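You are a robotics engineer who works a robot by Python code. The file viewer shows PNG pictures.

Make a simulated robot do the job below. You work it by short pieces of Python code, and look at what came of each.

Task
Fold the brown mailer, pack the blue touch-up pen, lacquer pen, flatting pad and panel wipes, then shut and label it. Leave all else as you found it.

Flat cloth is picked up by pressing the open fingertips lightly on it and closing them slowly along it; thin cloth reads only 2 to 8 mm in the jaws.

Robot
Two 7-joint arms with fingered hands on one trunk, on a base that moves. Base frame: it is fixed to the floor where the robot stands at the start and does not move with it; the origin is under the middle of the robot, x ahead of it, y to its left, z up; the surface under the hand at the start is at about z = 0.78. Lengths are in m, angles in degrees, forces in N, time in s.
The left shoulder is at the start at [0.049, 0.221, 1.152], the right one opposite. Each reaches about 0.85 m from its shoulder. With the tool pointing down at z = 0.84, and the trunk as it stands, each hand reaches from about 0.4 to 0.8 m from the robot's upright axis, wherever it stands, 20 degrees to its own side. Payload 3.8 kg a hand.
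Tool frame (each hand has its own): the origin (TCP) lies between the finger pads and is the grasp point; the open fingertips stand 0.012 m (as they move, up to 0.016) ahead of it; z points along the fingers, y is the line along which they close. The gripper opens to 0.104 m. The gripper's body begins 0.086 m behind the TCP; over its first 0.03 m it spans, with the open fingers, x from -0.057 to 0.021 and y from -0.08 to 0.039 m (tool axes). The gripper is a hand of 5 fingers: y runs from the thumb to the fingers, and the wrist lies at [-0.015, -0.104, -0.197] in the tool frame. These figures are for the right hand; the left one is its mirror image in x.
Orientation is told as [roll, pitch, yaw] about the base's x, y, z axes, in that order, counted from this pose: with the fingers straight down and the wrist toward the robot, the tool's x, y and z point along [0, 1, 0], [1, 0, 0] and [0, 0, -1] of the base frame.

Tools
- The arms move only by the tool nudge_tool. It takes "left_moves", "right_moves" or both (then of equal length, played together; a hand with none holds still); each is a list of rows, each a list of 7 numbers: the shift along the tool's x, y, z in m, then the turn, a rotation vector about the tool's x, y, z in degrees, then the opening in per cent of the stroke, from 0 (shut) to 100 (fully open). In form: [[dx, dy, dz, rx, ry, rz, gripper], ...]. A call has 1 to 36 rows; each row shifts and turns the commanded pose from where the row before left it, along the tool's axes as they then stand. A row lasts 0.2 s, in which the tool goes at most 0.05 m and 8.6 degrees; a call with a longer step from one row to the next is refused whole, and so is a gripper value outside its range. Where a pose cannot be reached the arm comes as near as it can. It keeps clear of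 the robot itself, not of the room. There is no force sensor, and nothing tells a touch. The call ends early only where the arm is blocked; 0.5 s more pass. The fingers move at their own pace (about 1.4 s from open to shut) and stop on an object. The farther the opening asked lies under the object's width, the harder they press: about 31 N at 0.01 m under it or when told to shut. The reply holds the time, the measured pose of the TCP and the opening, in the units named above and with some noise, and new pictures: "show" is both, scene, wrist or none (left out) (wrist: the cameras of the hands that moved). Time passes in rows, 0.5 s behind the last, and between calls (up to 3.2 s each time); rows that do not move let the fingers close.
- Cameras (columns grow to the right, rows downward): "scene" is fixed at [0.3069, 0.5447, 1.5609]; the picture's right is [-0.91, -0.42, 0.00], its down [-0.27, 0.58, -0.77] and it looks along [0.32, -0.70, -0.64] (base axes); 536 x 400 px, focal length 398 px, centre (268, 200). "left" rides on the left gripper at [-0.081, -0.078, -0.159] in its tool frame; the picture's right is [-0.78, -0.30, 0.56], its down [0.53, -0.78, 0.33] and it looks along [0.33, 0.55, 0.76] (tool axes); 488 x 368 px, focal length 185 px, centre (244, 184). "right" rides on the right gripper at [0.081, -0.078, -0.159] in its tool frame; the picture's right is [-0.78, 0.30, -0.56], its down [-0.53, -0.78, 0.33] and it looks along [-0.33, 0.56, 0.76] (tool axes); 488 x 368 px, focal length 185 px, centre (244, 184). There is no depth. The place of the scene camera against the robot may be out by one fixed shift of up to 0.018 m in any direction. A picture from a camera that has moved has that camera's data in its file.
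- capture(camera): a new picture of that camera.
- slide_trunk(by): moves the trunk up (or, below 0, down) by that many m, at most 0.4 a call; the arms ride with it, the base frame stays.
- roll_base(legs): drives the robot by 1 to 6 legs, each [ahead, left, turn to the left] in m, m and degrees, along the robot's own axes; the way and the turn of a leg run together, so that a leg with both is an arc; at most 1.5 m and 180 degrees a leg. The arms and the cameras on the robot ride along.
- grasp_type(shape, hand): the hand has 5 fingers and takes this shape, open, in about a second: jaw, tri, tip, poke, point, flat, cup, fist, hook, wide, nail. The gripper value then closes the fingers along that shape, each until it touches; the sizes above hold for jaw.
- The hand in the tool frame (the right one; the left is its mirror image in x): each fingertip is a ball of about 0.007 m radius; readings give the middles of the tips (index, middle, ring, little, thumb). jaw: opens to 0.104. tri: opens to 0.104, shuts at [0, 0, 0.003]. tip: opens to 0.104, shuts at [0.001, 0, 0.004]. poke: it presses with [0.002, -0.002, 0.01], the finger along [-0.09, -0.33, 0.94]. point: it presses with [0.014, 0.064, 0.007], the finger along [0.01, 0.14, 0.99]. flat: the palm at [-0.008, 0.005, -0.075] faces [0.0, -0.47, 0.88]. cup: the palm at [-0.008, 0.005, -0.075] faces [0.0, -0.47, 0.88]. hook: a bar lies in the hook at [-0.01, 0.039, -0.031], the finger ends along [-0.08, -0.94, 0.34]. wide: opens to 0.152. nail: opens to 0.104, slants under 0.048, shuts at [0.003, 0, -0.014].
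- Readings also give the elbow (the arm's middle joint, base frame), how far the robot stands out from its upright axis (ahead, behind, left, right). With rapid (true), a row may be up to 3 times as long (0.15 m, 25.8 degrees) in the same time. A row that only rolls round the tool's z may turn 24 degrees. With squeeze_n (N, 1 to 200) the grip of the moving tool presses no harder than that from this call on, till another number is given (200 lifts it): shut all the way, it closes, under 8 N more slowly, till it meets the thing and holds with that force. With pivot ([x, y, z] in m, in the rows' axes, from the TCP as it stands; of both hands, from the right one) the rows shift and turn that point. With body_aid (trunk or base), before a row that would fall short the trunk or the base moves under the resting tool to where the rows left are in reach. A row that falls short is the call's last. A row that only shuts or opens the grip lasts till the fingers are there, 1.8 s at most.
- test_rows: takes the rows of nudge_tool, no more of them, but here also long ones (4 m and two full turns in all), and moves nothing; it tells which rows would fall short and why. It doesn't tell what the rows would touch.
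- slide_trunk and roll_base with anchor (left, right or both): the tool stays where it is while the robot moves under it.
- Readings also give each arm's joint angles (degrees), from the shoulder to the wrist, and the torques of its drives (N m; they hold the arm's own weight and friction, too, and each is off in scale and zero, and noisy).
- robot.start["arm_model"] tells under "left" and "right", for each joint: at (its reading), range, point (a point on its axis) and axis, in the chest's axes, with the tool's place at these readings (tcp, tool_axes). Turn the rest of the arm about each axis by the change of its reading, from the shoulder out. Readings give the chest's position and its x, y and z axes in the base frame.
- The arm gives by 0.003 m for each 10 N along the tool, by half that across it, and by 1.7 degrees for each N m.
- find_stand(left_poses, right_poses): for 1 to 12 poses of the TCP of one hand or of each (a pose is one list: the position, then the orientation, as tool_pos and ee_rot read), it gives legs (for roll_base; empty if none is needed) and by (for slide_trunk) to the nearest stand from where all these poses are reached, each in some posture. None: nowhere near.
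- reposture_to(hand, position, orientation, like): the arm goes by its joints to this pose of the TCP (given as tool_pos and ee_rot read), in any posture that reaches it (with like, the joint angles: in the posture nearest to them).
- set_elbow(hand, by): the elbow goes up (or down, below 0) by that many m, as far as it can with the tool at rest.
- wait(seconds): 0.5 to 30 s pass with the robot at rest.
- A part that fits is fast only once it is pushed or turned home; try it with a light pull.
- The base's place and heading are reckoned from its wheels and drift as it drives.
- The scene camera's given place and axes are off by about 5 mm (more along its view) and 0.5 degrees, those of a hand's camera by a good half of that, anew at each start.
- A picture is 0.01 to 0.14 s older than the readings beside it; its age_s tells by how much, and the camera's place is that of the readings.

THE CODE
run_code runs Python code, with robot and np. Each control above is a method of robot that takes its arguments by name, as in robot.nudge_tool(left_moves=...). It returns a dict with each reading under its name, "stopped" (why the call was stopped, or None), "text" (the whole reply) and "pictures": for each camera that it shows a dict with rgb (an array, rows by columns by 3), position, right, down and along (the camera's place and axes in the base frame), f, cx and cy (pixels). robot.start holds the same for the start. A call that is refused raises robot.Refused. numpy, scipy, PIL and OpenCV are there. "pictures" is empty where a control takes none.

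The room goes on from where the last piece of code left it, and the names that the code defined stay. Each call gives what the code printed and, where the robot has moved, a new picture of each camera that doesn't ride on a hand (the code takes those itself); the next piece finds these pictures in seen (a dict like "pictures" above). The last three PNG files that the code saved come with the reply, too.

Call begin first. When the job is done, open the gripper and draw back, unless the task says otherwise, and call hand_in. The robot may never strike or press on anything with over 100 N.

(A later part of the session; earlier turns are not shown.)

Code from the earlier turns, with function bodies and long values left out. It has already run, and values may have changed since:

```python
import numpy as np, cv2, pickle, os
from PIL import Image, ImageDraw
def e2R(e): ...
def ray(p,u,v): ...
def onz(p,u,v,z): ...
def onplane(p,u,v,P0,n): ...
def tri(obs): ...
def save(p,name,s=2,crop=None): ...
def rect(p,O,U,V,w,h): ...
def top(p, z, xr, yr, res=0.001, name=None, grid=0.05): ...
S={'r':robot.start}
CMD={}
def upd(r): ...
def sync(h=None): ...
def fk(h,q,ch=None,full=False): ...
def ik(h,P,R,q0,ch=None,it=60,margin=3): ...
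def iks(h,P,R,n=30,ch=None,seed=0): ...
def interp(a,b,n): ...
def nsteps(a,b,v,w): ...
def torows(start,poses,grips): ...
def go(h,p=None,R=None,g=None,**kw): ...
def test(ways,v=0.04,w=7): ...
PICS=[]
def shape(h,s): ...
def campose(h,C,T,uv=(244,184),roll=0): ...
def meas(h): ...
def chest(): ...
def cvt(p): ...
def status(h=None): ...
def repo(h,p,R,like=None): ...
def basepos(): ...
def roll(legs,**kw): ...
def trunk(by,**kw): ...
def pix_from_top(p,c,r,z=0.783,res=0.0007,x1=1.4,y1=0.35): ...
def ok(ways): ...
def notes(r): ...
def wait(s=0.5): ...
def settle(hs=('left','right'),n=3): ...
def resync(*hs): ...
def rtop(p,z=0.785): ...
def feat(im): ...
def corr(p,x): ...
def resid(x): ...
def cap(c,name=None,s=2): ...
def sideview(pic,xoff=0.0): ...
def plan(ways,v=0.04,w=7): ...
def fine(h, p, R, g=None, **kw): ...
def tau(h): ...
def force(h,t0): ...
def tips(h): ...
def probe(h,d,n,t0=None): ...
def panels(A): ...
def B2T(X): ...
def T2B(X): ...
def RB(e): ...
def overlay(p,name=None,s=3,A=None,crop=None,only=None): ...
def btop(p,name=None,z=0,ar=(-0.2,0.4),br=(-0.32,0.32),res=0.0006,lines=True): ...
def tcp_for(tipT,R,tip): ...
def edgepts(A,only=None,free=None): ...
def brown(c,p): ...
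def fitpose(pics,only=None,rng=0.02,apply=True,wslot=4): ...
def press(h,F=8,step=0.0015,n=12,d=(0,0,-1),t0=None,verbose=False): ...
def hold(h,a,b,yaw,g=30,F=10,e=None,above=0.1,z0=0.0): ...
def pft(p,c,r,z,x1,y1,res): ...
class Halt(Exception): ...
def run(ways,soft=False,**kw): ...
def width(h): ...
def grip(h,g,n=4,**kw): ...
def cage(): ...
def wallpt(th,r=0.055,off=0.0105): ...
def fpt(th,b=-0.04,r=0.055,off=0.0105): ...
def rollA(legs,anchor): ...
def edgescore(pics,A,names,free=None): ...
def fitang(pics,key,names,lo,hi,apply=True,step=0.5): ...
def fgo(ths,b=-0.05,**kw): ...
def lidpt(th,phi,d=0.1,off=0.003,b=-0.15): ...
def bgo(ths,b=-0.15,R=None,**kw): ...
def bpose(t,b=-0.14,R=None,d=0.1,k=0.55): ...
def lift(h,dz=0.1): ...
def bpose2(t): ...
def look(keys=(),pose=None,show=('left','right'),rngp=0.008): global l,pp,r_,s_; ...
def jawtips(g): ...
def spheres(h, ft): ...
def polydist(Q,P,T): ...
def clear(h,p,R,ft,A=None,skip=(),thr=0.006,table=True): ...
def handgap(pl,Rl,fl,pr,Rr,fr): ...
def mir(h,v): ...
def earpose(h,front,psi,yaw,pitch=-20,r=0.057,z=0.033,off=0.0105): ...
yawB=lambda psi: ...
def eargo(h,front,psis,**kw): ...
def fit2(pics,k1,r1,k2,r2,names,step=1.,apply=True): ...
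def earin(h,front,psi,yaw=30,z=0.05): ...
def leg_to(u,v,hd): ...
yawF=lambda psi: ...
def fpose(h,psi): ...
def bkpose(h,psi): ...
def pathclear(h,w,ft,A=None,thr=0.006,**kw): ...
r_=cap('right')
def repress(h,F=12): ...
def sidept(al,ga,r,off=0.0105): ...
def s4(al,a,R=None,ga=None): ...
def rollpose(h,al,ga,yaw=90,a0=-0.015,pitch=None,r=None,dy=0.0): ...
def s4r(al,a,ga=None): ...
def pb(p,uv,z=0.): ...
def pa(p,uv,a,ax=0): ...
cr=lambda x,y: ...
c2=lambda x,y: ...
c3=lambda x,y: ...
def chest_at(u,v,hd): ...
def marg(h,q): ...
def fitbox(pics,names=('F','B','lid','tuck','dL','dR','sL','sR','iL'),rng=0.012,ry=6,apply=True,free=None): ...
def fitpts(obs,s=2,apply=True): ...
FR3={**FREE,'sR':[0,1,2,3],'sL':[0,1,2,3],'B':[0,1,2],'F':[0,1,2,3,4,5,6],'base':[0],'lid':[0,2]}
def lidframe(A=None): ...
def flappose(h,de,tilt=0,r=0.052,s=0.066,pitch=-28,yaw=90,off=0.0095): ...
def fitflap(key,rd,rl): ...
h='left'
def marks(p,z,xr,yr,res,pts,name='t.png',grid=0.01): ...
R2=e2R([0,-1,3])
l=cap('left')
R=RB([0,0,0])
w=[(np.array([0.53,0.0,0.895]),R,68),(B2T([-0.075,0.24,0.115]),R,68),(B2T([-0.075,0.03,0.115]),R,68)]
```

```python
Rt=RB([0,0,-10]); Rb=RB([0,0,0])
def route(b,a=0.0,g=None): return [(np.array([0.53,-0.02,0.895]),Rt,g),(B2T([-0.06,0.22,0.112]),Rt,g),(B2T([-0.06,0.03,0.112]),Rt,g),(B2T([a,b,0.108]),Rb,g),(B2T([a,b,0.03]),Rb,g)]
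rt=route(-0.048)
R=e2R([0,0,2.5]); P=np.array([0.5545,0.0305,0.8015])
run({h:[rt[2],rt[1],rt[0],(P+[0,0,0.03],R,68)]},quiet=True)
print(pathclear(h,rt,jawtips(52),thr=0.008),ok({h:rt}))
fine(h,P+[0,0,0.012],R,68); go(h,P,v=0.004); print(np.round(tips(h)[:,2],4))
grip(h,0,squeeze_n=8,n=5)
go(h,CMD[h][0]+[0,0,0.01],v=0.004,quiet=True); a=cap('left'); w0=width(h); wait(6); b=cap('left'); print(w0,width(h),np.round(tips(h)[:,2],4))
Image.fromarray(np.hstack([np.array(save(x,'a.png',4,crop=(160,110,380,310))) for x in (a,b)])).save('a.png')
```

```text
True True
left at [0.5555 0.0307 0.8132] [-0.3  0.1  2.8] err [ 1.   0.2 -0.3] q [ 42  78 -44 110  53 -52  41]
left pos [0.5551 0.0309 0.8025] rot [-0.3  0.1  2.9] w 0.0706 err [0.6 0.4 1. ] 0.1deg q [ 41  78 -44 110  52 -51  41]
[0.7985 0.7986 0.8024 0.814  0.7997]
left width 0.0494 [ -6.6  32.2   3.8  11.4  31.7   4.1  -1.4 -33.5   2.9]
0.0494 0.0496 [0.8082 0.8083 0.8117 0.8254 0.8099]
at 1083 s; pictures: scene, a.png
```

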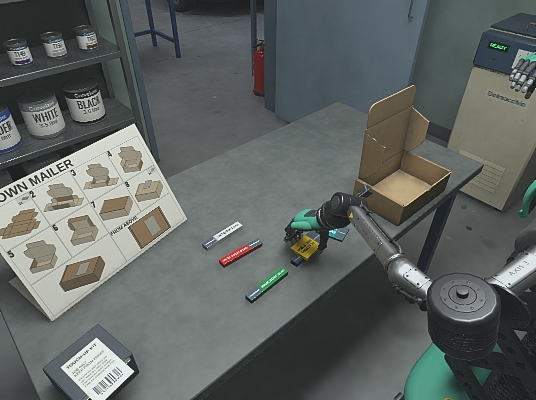

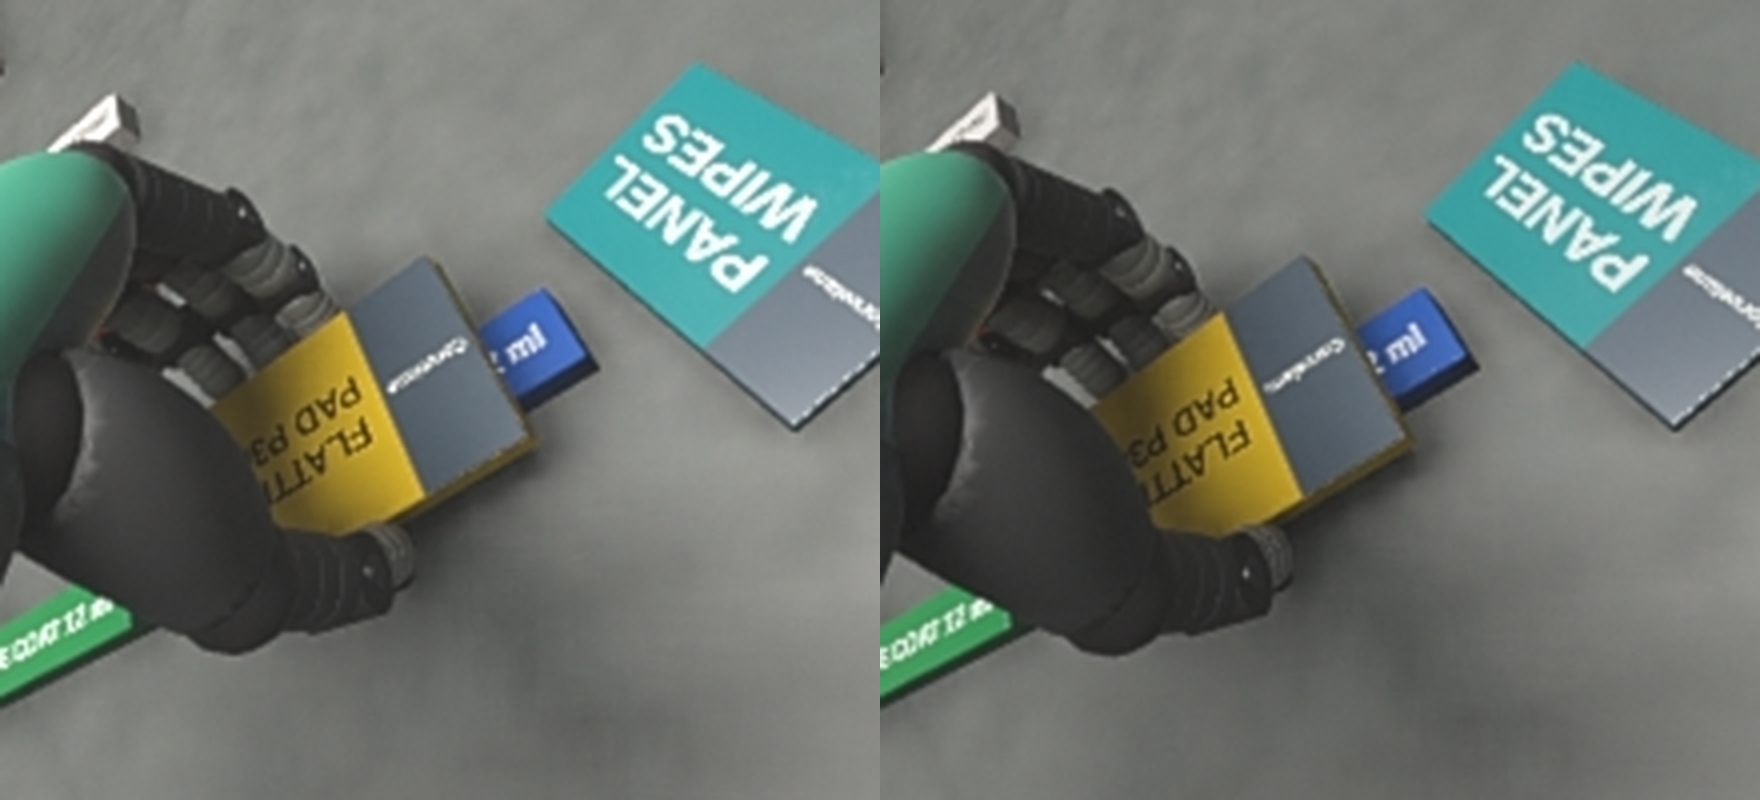

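```python
run({h:[(CMD[h][0]+[0,0,0.05],None,None)]+rt},v=0.03,w=5); print(width(h))
l=cap('left'); overlay(l,'a.png',2)
if width(h)>0.04:
    go(h,B2T([0,-0.048,0.0125]),v=0.006); go(h,None,None,64,quiet=True); wait(0.5)
    go(h,B2T([0,-0.048,0.05]),v=0.015,quiet=True); go(h,B2T([0,-0.04,0.108]),quiet=True)
    run({h:[rt[2]]})
l=cap('left'); overlay(l,'l.png',2)
```

```text
left pos [ 0.5204 -0.3998  0.8132] rot [ 0.1 -0.2 -2.3] w 0.0497 err [-0.3  1.4 -1.1] 0.4deg q [ 66  14 -74 102  22 -92  73]
0.0497
left pos [ 0.5218 -0.4002  0.7963] rot [ 0.1 -0.2 -2.2] w 0.0497 err [ 1.   1.  -0.5] 0.3deg q [ 64  14 -75 101  20 -90  74]
left pos [ 0.462  -0.3215  0.8968] rot [  0.1   0.  -12.2] w 0.066 err [-1.4 -0.3  0.5] 0.3deg q [ 66  32 -64 128  35 -98  64]
at 1094 s; pictures: scene, a.png, l.png
```

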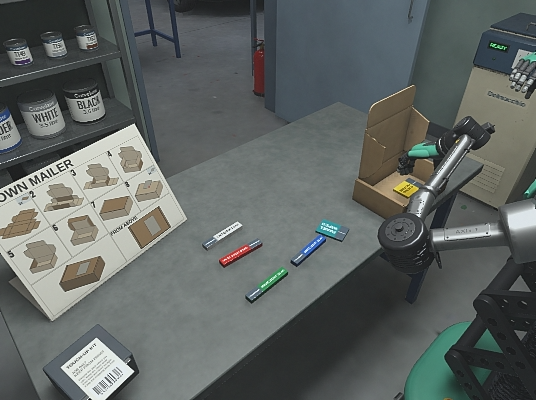

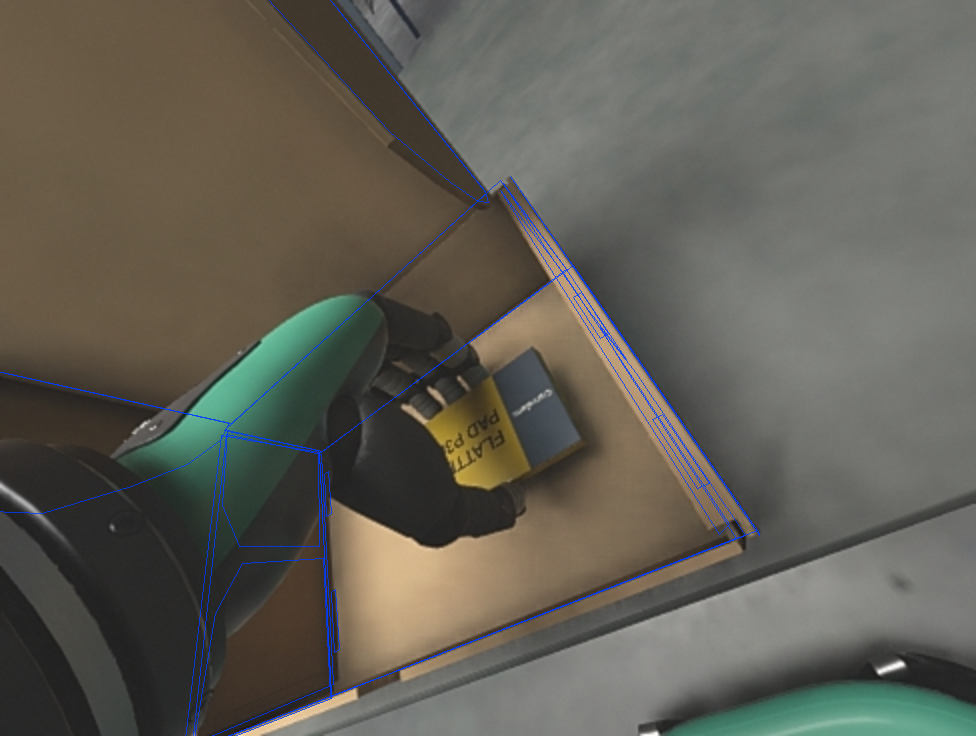

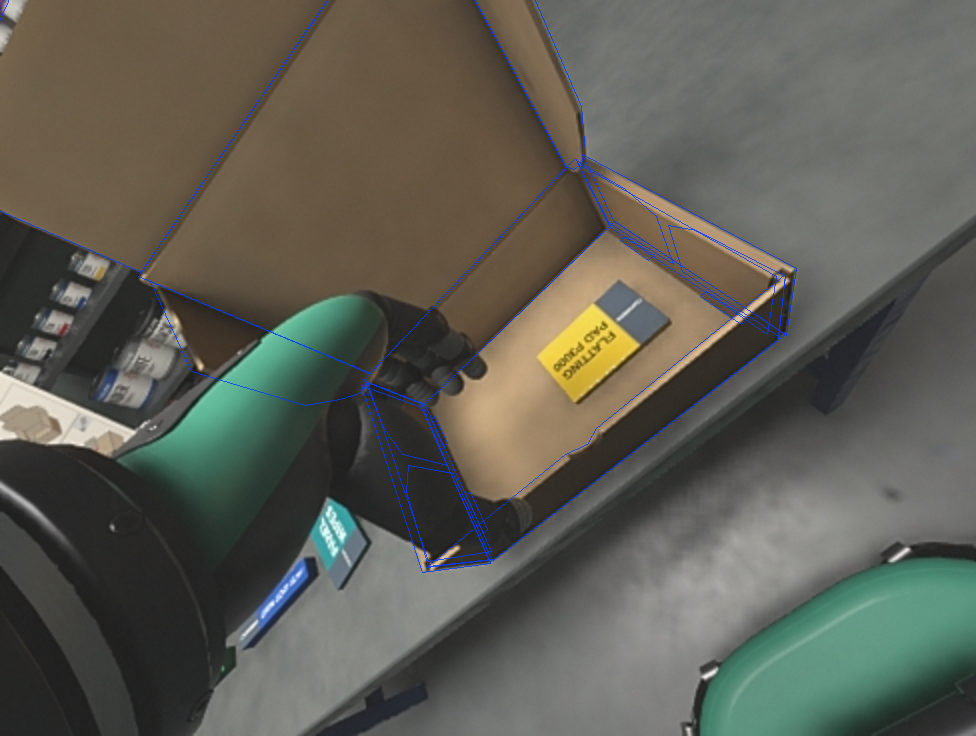

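```python
R=e2R([0,0,3]); P=np.array([0.554,0.029,0.793])
run({h:[rt[1],rt[0],(P+[0,0,0.04],R,45)]},quiet=True); fine(h,P+[0,0,0.025],R,45)
l=cap('left'); marks(l,0.795,(0.49,0.63),(-0.05,0.13),0.0002,tips(h),'a.png')
go(h,P+[0,0,0.008],v=0.008,quiet=True); go(h,P,v=0.004,quiet=True)
grip(h,0,squeeze_n=8)
go(h,CMD[h][0]+[0,0,0.016],v=0.008,quiet=True)
R=e2R([0,0,-42]); Q=np.array([0.639,0.022,0.809])
run({h:[(np.array([0.62,0.028,0.809]),e2R([0,0,-10]),None),(Q,R,None)]},v=0.02,w=6,quiet=True)
go(h,Q*[1,1,0]+[0,0,0.7935],v=0.005); go(h,None,None,42,quiet=True); wait(0.5)
go(h,CMD[h][0]+[0,0,0.04],v=0.015,quiet=True)
R=e2R([0,-1,-72.5]); P=np.array([0.559,-0.0745,0.83])
print(clear(h,P,R,jawtips(66),thr=0.02))
fine(h,P,R,66)
l=cap('left'); marks(l,0.788,(0.49,0.71),(-0.15,0.11),0.0003,tips(h),'t.png',grid=0.02)
```

```text
left at [0.5544 0.028  0.8186] [-0.3 -0.1  2.9] err [ 0.4 -1.   0.6] q [ 46  80 -48 111  54 -52  42]
left width 0.0159 [ -5.9  15.9   3.6  11.1  13.4   4.2  -0.9 -17.7   3. ]
left pos [0.6419 0.0242 0.7931] rot [  0.1   0.1 -41.9] w 0.0161 err [ 2.9  2.2 -0.4] 0.2deg q [ 59  55 -47  70  90 -59 -42]
[]
left at [ 0.5586 -0.074   0.8318] [ -0.4  -0.9 -72.1] err [-0.4  0.5  1.8] q [ 56  60 -47  90 100 -70 -54]
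at 1114 s; pictures: scene, a.png, t.png
```

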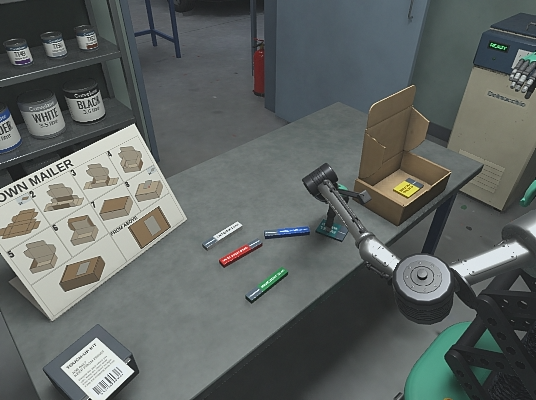

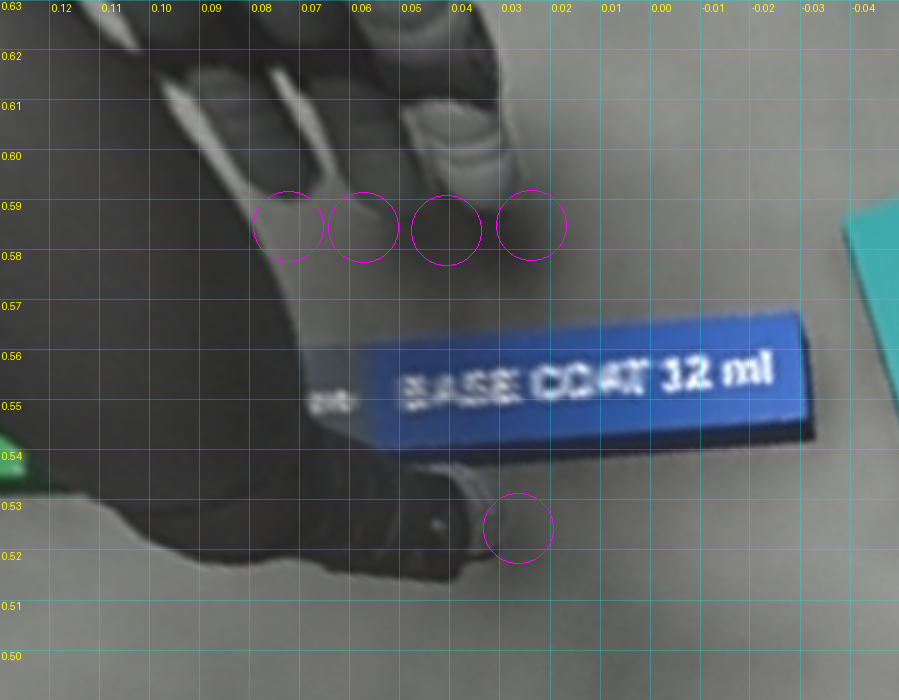

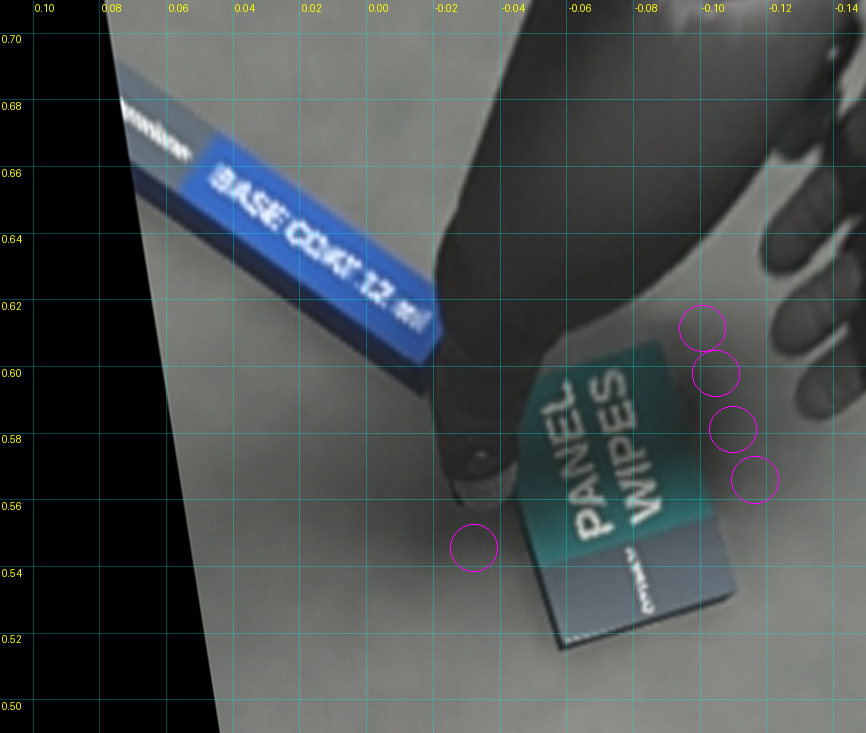

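```python
fine(h,np.array([0.560,-0.0745,0.803]),R,66)
go(h,CMD[h][0]*[1,1,0]+[0,0,0.794],v=0.004,quiet=True)
press(h,4,0.001,n=8)
print(np.round(tips(h)[:,2],4))
grip(h,0,squeeze_n=5,n=6)
ft=np.array(S['r']['left_fingertips']); oy=(ft[[0,1],1].mean()+ft[4,1])/2; print(np.round(tips(h)[:,2],4),oy)
zp=meas(h)[0][2]
go(h,CMD[h][0]+[0,0,0.012],v=0.004,quiet=True); print(width(h))
save(cap('left'),'a.png',4,crop=(160,110,380,310))
if width(h)>0.044:
    R2=e2R([0,-1,-35]); Q=np.array([0.639,0.027,0])-R2[:,1]*oy-R2[:,0]*0.003; Q[2]=zp+0.021
    run({h:[(CMD[h][0]*[1,1,0]+[0,0,Q[2]],R,None),(Q,R2,None)]},v=0.025,w=7,quiet=True); print(width(h))
    if width(h)>0.044:
        go(h,Q-[0,0,0.0075],v=0.004); go(h,None,None,68,quiet=True); wait(0.5)
l=cap('left'); marks(l,0.801,(0.56,0.72),(-0.05,0.11),0.0002,tips(h),'t.png'); save(cap('scene'),'s.png',8,crop=(240,180,370,280))
```

```text
left at [ 0.5603 -0.0747  0.8031] [  0.2  -1.2 -72.7] err [ 0.3 -0.2  0.1] q [ 54  58 -47  89  99 -67 -57]
left pressed cmd [ 0.5603 -0.0747  0.789 ] meas [ 0.5589 -0.0757  0.7927] F [-0.   0.  -4.4] steps 5
[0.7899 0.7893 0.7932 0.8055 0.7893]
left width 0.049 [ -6.   26.3   4.5  10.7  25.9   3.4  -0.1 -40.9   3.5]
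[0.7886 0.7898 0.7932 0.806  0.7886] -0.0074
0.049
0.049
left pos [0.642  0.0192 0.8072] rot [  0.1  -0.7 -34.8] w 0.048 err [-1.3 -1.1  1. ] 0.4deg q [ 58  58 -47  76  86 -56 -30]
at 1128 s; pictures: scene, a.png, t.png, s.png
```

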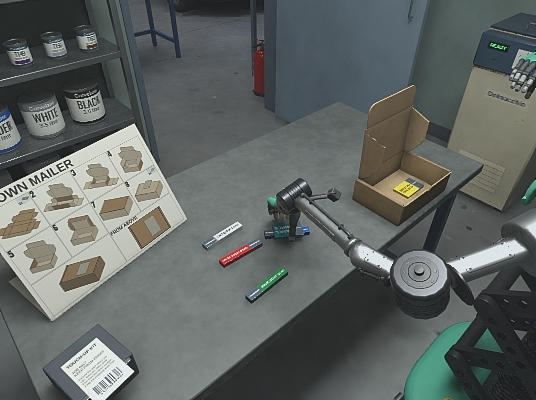

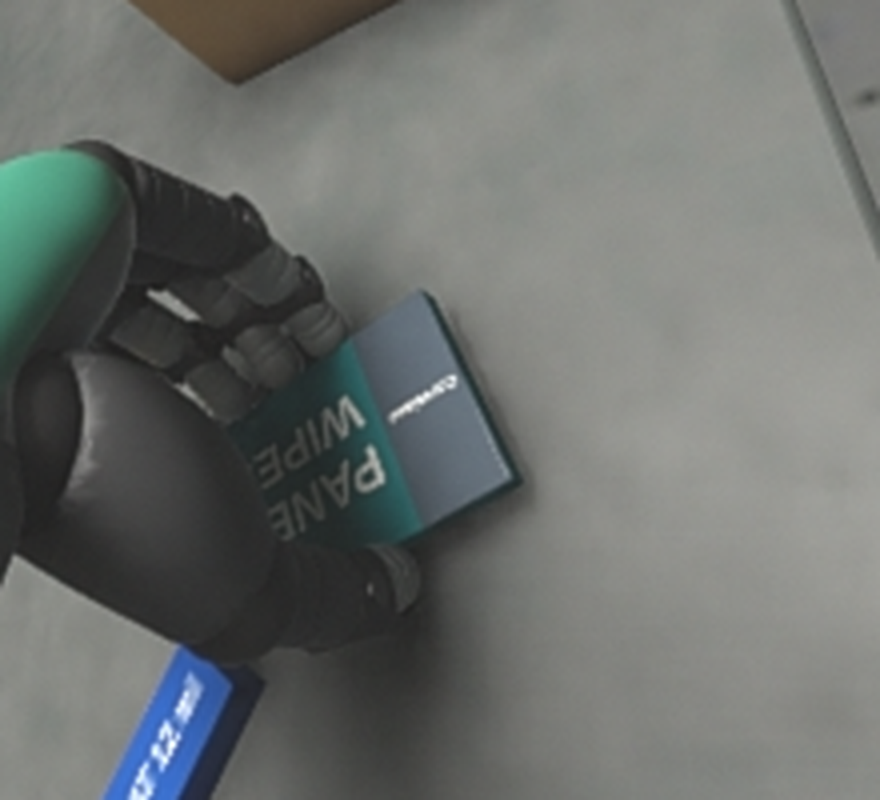

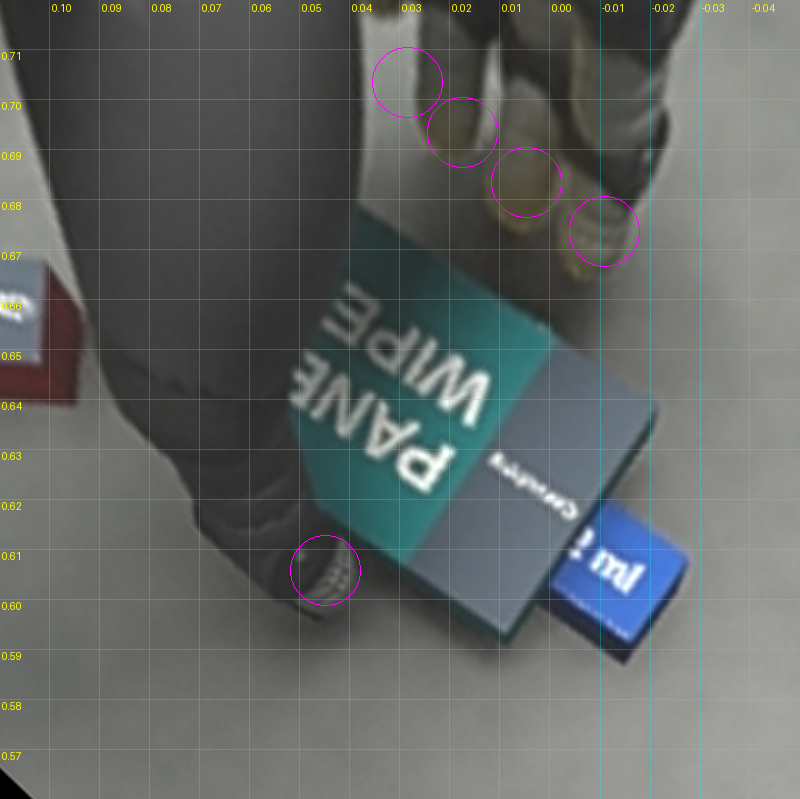

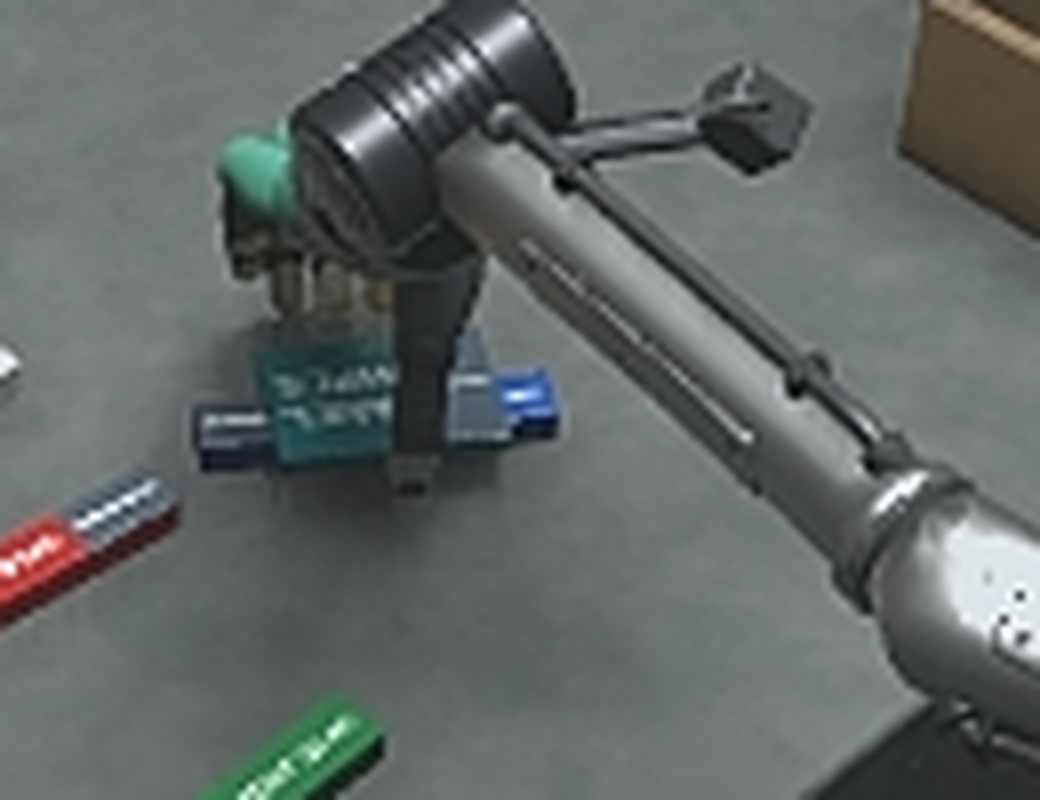

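```python
R=e2R([0,-0.7,-34]); P=np.array([0.6365,0.0245,0.801])
fine(h,P+[0,0,0.008],R,68); go(h,P,v=0.004); print(np.round(tips(h)[:,2],4))
grip(h,0,squeeze_n=8,n=5)
go(h,CMD[h][0]+[0,0,0.01],v=0.004,quiet=True); a=cap('left'); w0=width(h); wait(4); b=cap('left'); print(w0,width(h),np.round(tips(h)[:,2],4))
Image.fromarray(np.hstack([np.array(save(x,'a.png',4,crop=(160,110,380,310))) for x in (a,b)])).save('a.png')
rt=route(0.044); print(pathclear(h,rt,jawtips(52),thr=0.006),ok({h:rt}))
print(pb(PICS[-8][1],(0,0)) if False else '')
```

```text
left at [0.6369 0.0263 0.8091] [ -0.2  -0.6 -33.8] err [0.4 1.8 0.1] q [ 57  59 -47  77  86 -56 -29]
left pos [0.6353 0.0256 0.8011] rot [ -0.2  -0.6 -33.8] w 0.0736 err [-1.2  1.1  0.1] 0.0deg q [ 56  59 -47  77  86 -55 -29]
[0.7967 0.7972 0.8019 0.8138 0.7979]
left width 0.0474 [ -5.2  29.2   3.8  11.   30.    4.3   0.1 -36.4   2.8]
0.0474 0.0471 [0.8069 0.8067 0.8101 0.8227 0.8072]
True True
at 1138 s; pictures: scene, a.png
```

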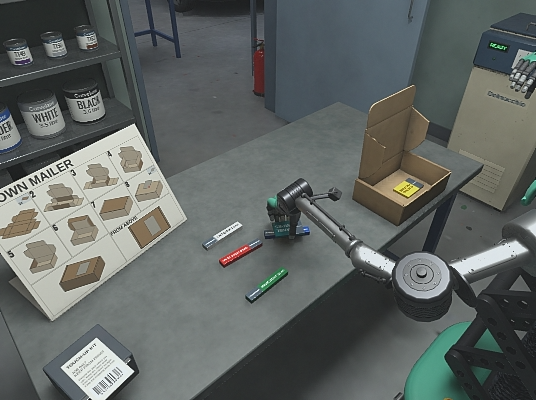

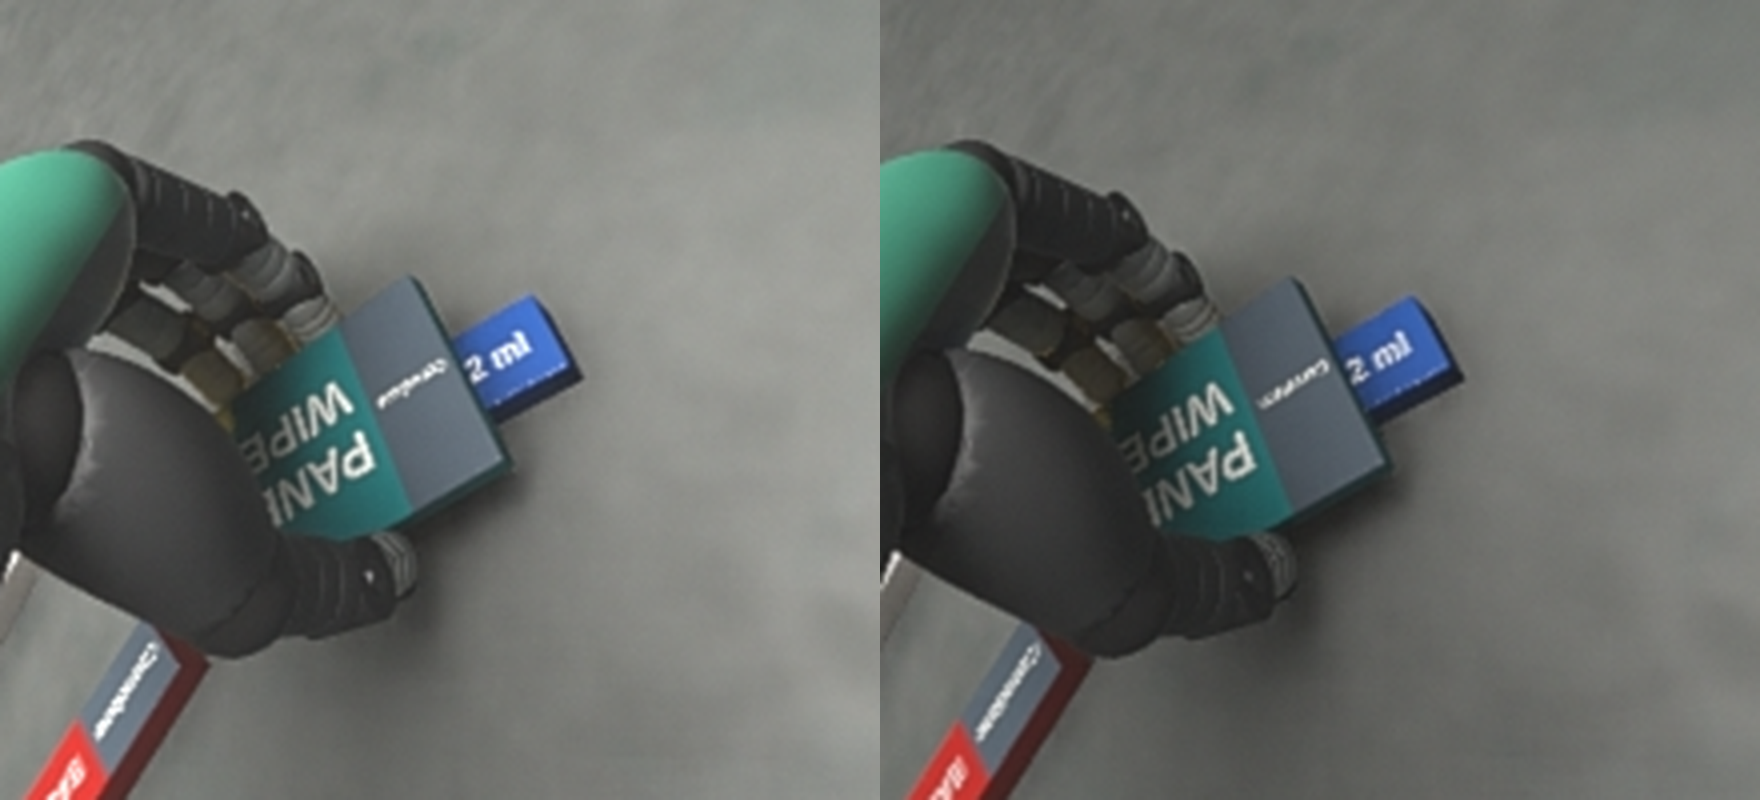

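```python
rt=route(0.043,0.002); rt[3]=(B2T([0.002,0.03,0.108]),Rb,None); rt.insert(4,(B2T([0.002,0.04,0.06]),Rb,None))
run({h:[(CMD[h][0]+[0,0,0.04],None,None)]+rt},v=0.03,w=5); print(width(h))
l=cap('left'); overlay(l,'a.png',2)
if width(h)>0.04:
    go(h,B2T([0.002,0.043,0.0125]),v=0.006); go(h,None,None,62,quiet=True); wait(0.5)
    go(h,B2T([0,0.04,0.05]),v=0.015,quiet=True); go(h,B2T([0,0.025,0.108]),quiet=True)
    run({h:[rt[2]]})
l=cap('left'); overlay(l,'l.png',2); btop(l,'t.png',z=0.006,ar=(-0.1,0.1),br=(-0.14,0.14),res=0.0003)
```

```text
left pos [ 0.5239 -0.3118  0.8155] rot [ 0.   0.3 -2.3] w 0.0476 err [-2.  -1.4  1.2] 0.5deg q [ 62  30 -70 114  25 -89  69]
0.0476
left pos [ 0.5221 -0.3115  0.7962] rot [ 0.   0.3 -2.3] w 0.0476 err [-3.8 -1.2 -0.6] 0.5deg q [ 61  30 -71 112  23 -86  69]
left pos [ 0.4616 -0.3194  0.8978] rot [  0.1  -0.3 -12.3] w 0.0658 err [-1.9  1.8  1.5] 0.5deg q [ 67  33 -65 129  35 -98  65]
at 1149 s; pictures: scene, a.png, l.png, t.png
```

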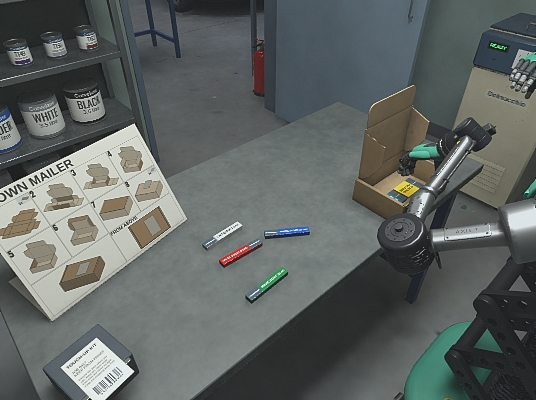

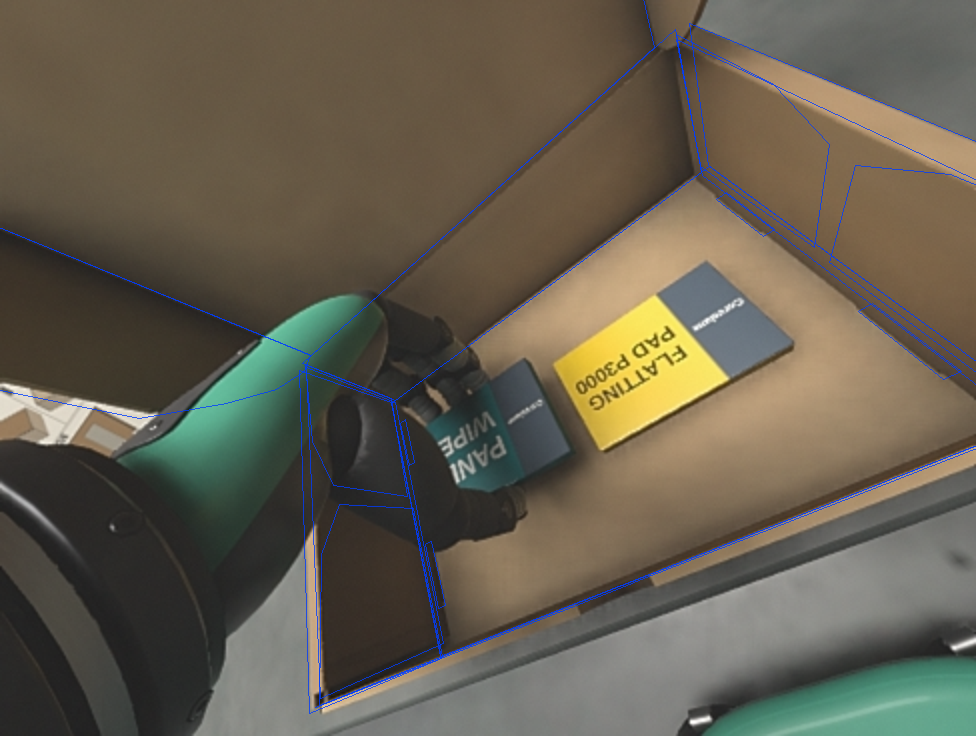

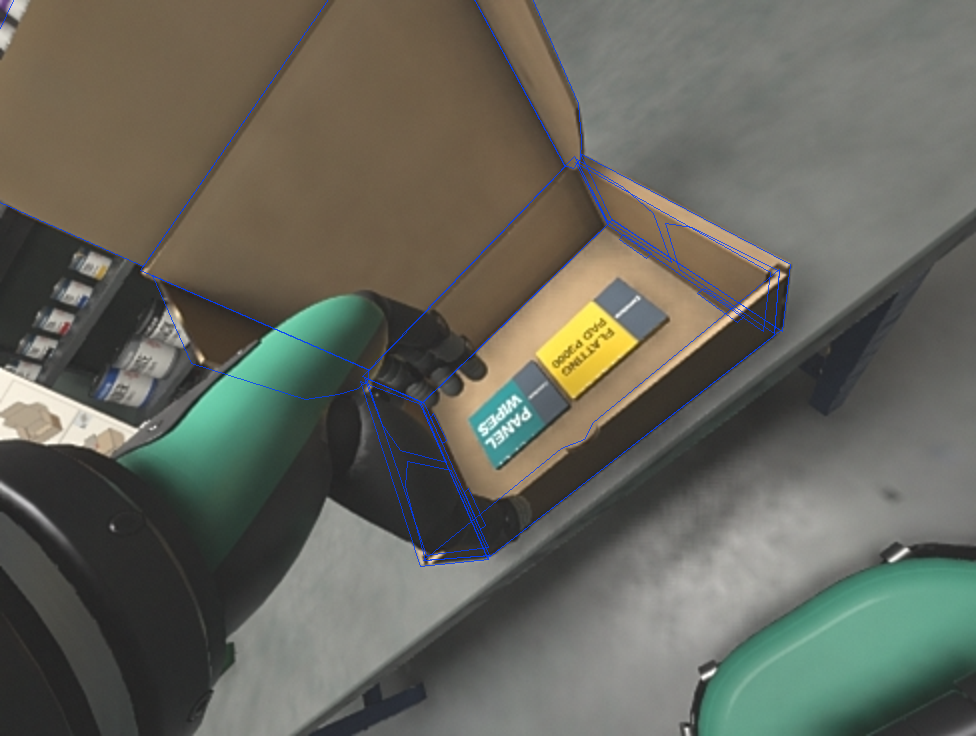

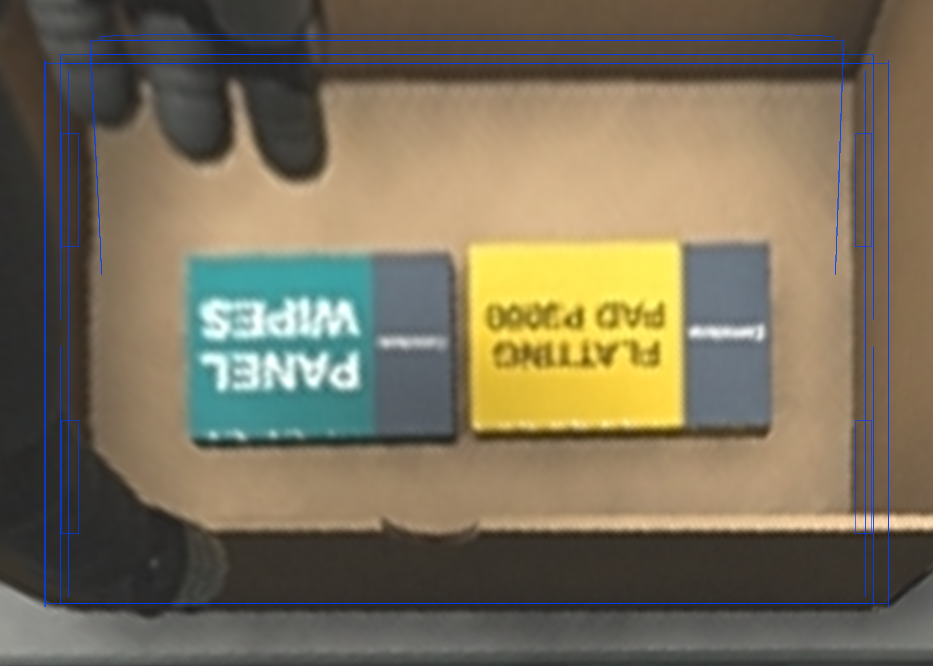

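```python
R=e2R([0,0,-36]); P=np.array([0.637,0.023,0.793])
run({h:[rt[1],rt[0],(P+[0,0,0.04],R,45)]},quiet=True); fine(h,P+[0,0,0.025],R,45)
l=cap('left'); marks(l,0.795,(0.56,0.72),(-0.05,0.11),0.0002,tips(h),'a.png')
go(h,P+[0,0,0.008],v=0.008,quiet=True); go(h,P,v=0.004,quiet=True)
grip(h,0,squeeze_n=8)
go(h,CMD[h][0]+[0,0,0.016],v=0.008,quiet=True); save(cap('left'),'b.png',2)
Rp=RB([0,-15,-3])
rp=route(0)[:3]+[(B2T([-0.03,0.0,0.112]),Rp,None),(B2T([0.035,-0.005,0.10]),Rp,None),(B2T([0.041,-0.005,0.04]),Rp,None)]
print(pathclear(h,rp,jawtips(18),thr=0.004),ok({h:rp}))
```

```text
left at [0.6379 0.0233 0.8176] [ -0.2  -0.2 -36.1] err [ 0.9  0.3 -0.4] q [ 59  59 -48  77  88 -58 -31]
left width 0.0183 [ -6.1  15.7   3.8  10.9  13.7   2.9  -0.8 -17.7   3.2]
near (43, 45, ['lid-f1:3'])
near (44, 45, ['lid-f1:1'])
False True
at 1159 s; pictures: scene, a.png, b.png
```

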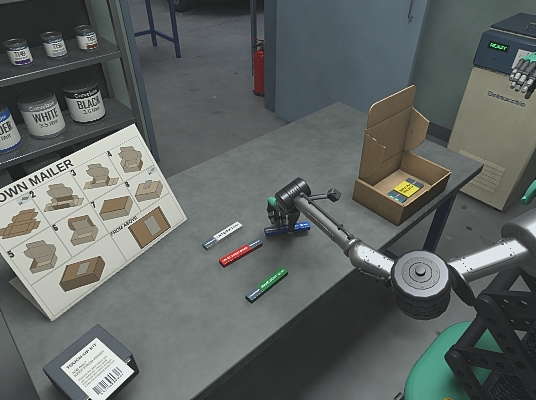

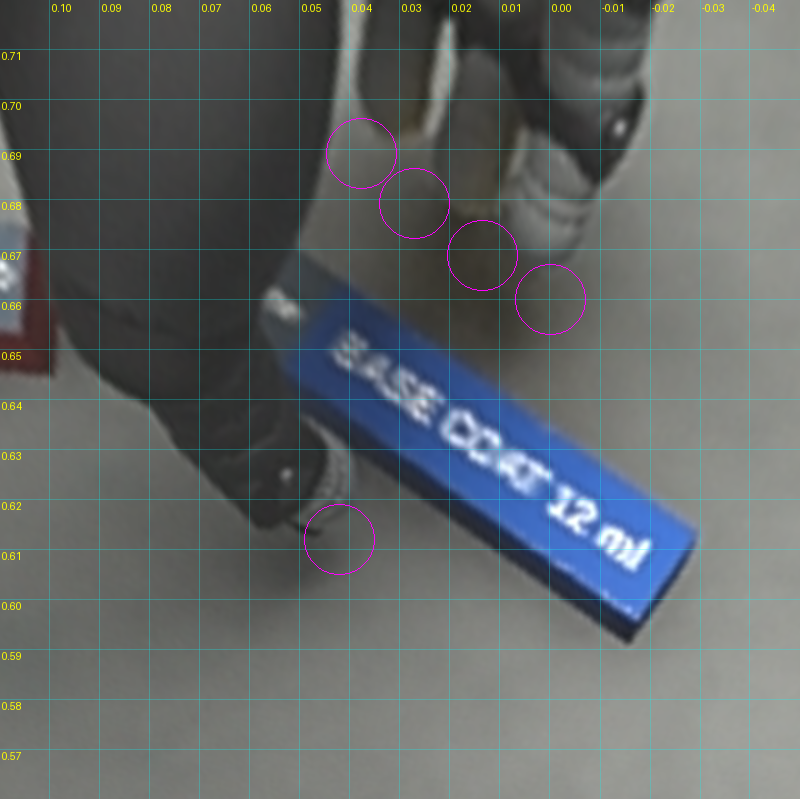

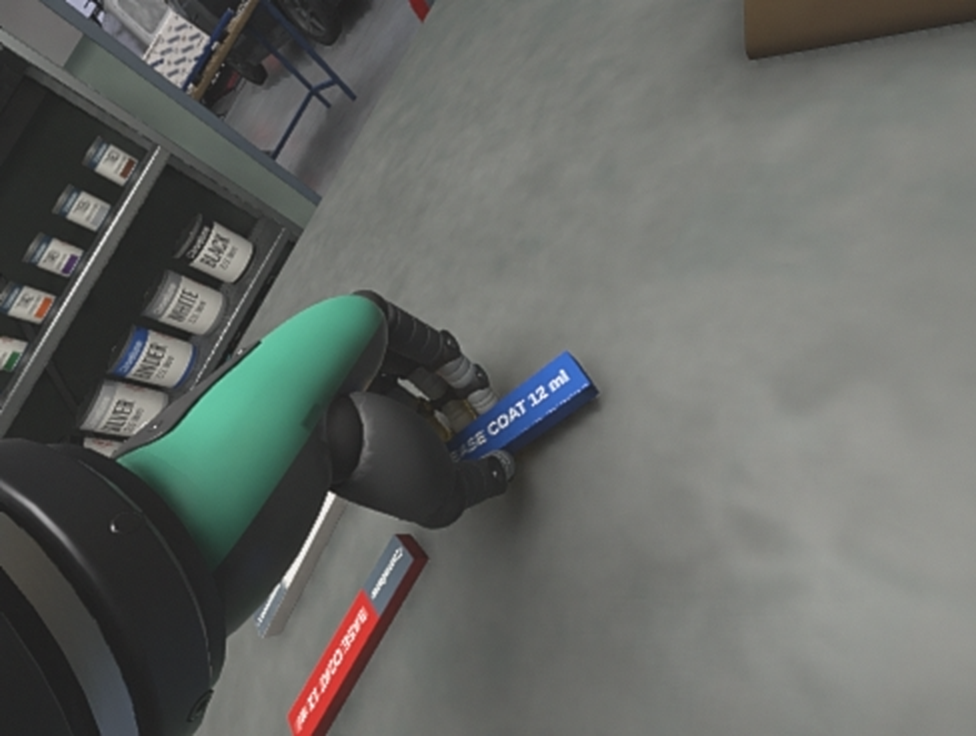

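```python
Rp=RB([0,-20,-4])
rp=route(0)[:3]+[(B2T([-0.03,0.0,0.112]),Rp,None),(B2T([0.035,-0.005,0.10]),Rp,None),(B2T([0.043,-0.005,0.04]),Rp,None)]
print(pathclear(h,rp,jawtips(18),thr=0.003))
if ok({h:rp}):
    run({h:[(CMD[h][0]+[0,0,0.04],None,None)]+rp},v=0.03,w=5); print(width(h),np.round(T2B(tips(h))*1000))
    overlay(cap('left'),'a.png',2)
    go(h,B2T([0.043,-0.005,0.0245]),v=0.005); print(np.round(T2B(tips(h))*1000))
    go(h,None,None,27,quiet=True); wait(0.5); overlay(cap('left'),'b.png',2)
    go(h,B2T([0.038,-0.005,0.05]),v=0.01,quiet=True); go(h,B2T([0.01,0,0.108]),quiet=True)
    run({h:[rt[2]]})
l=cap('left'); btop(l,'t.png',z=0.01,ar=(-0.1,0.1),br=(-0.14,0.14),res=0.0003)
```

```text
True
left pos [ 0.5655 -0.3569  0.8241] rot [  0.1 -20.1  -5.8] w 0.0158 err [ 0.3  2.8 -0.2] 0.2deg q [ 63  26 -78 110   2 -80  76]
0.0158 [[59. -9. 42.]
 [58.  8. 42.]
 [57. 25. 44.]
 [53. 40. 56.]
 [27. -1. 31.]]
left pos [ 0.5651 -0.3576  0.8096] rot [ -0.1 -20.4  -5.7] w 0.0159 err [-0.1  2.1  0.8] 0.5deg q [ 62  26 -79 109   0 -78  77]
[[ 58. -10.  25.]
 [ 58.   8.  26.]
 [ 57.  25.  29.]
 [ 52.  39.  41.]
 [ 26.  -2.  17.]]
left pos [ 0.4626 -0.3213  0.8978] rot [  0.    0.  -11.8] w 0.0284 err [-0.8 -0.1  1.5] 0.1deg q [ 68  32 -65 129  35 -98  66]
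at 1172 s; pictures: scene, a.png, b.png, t.png
```

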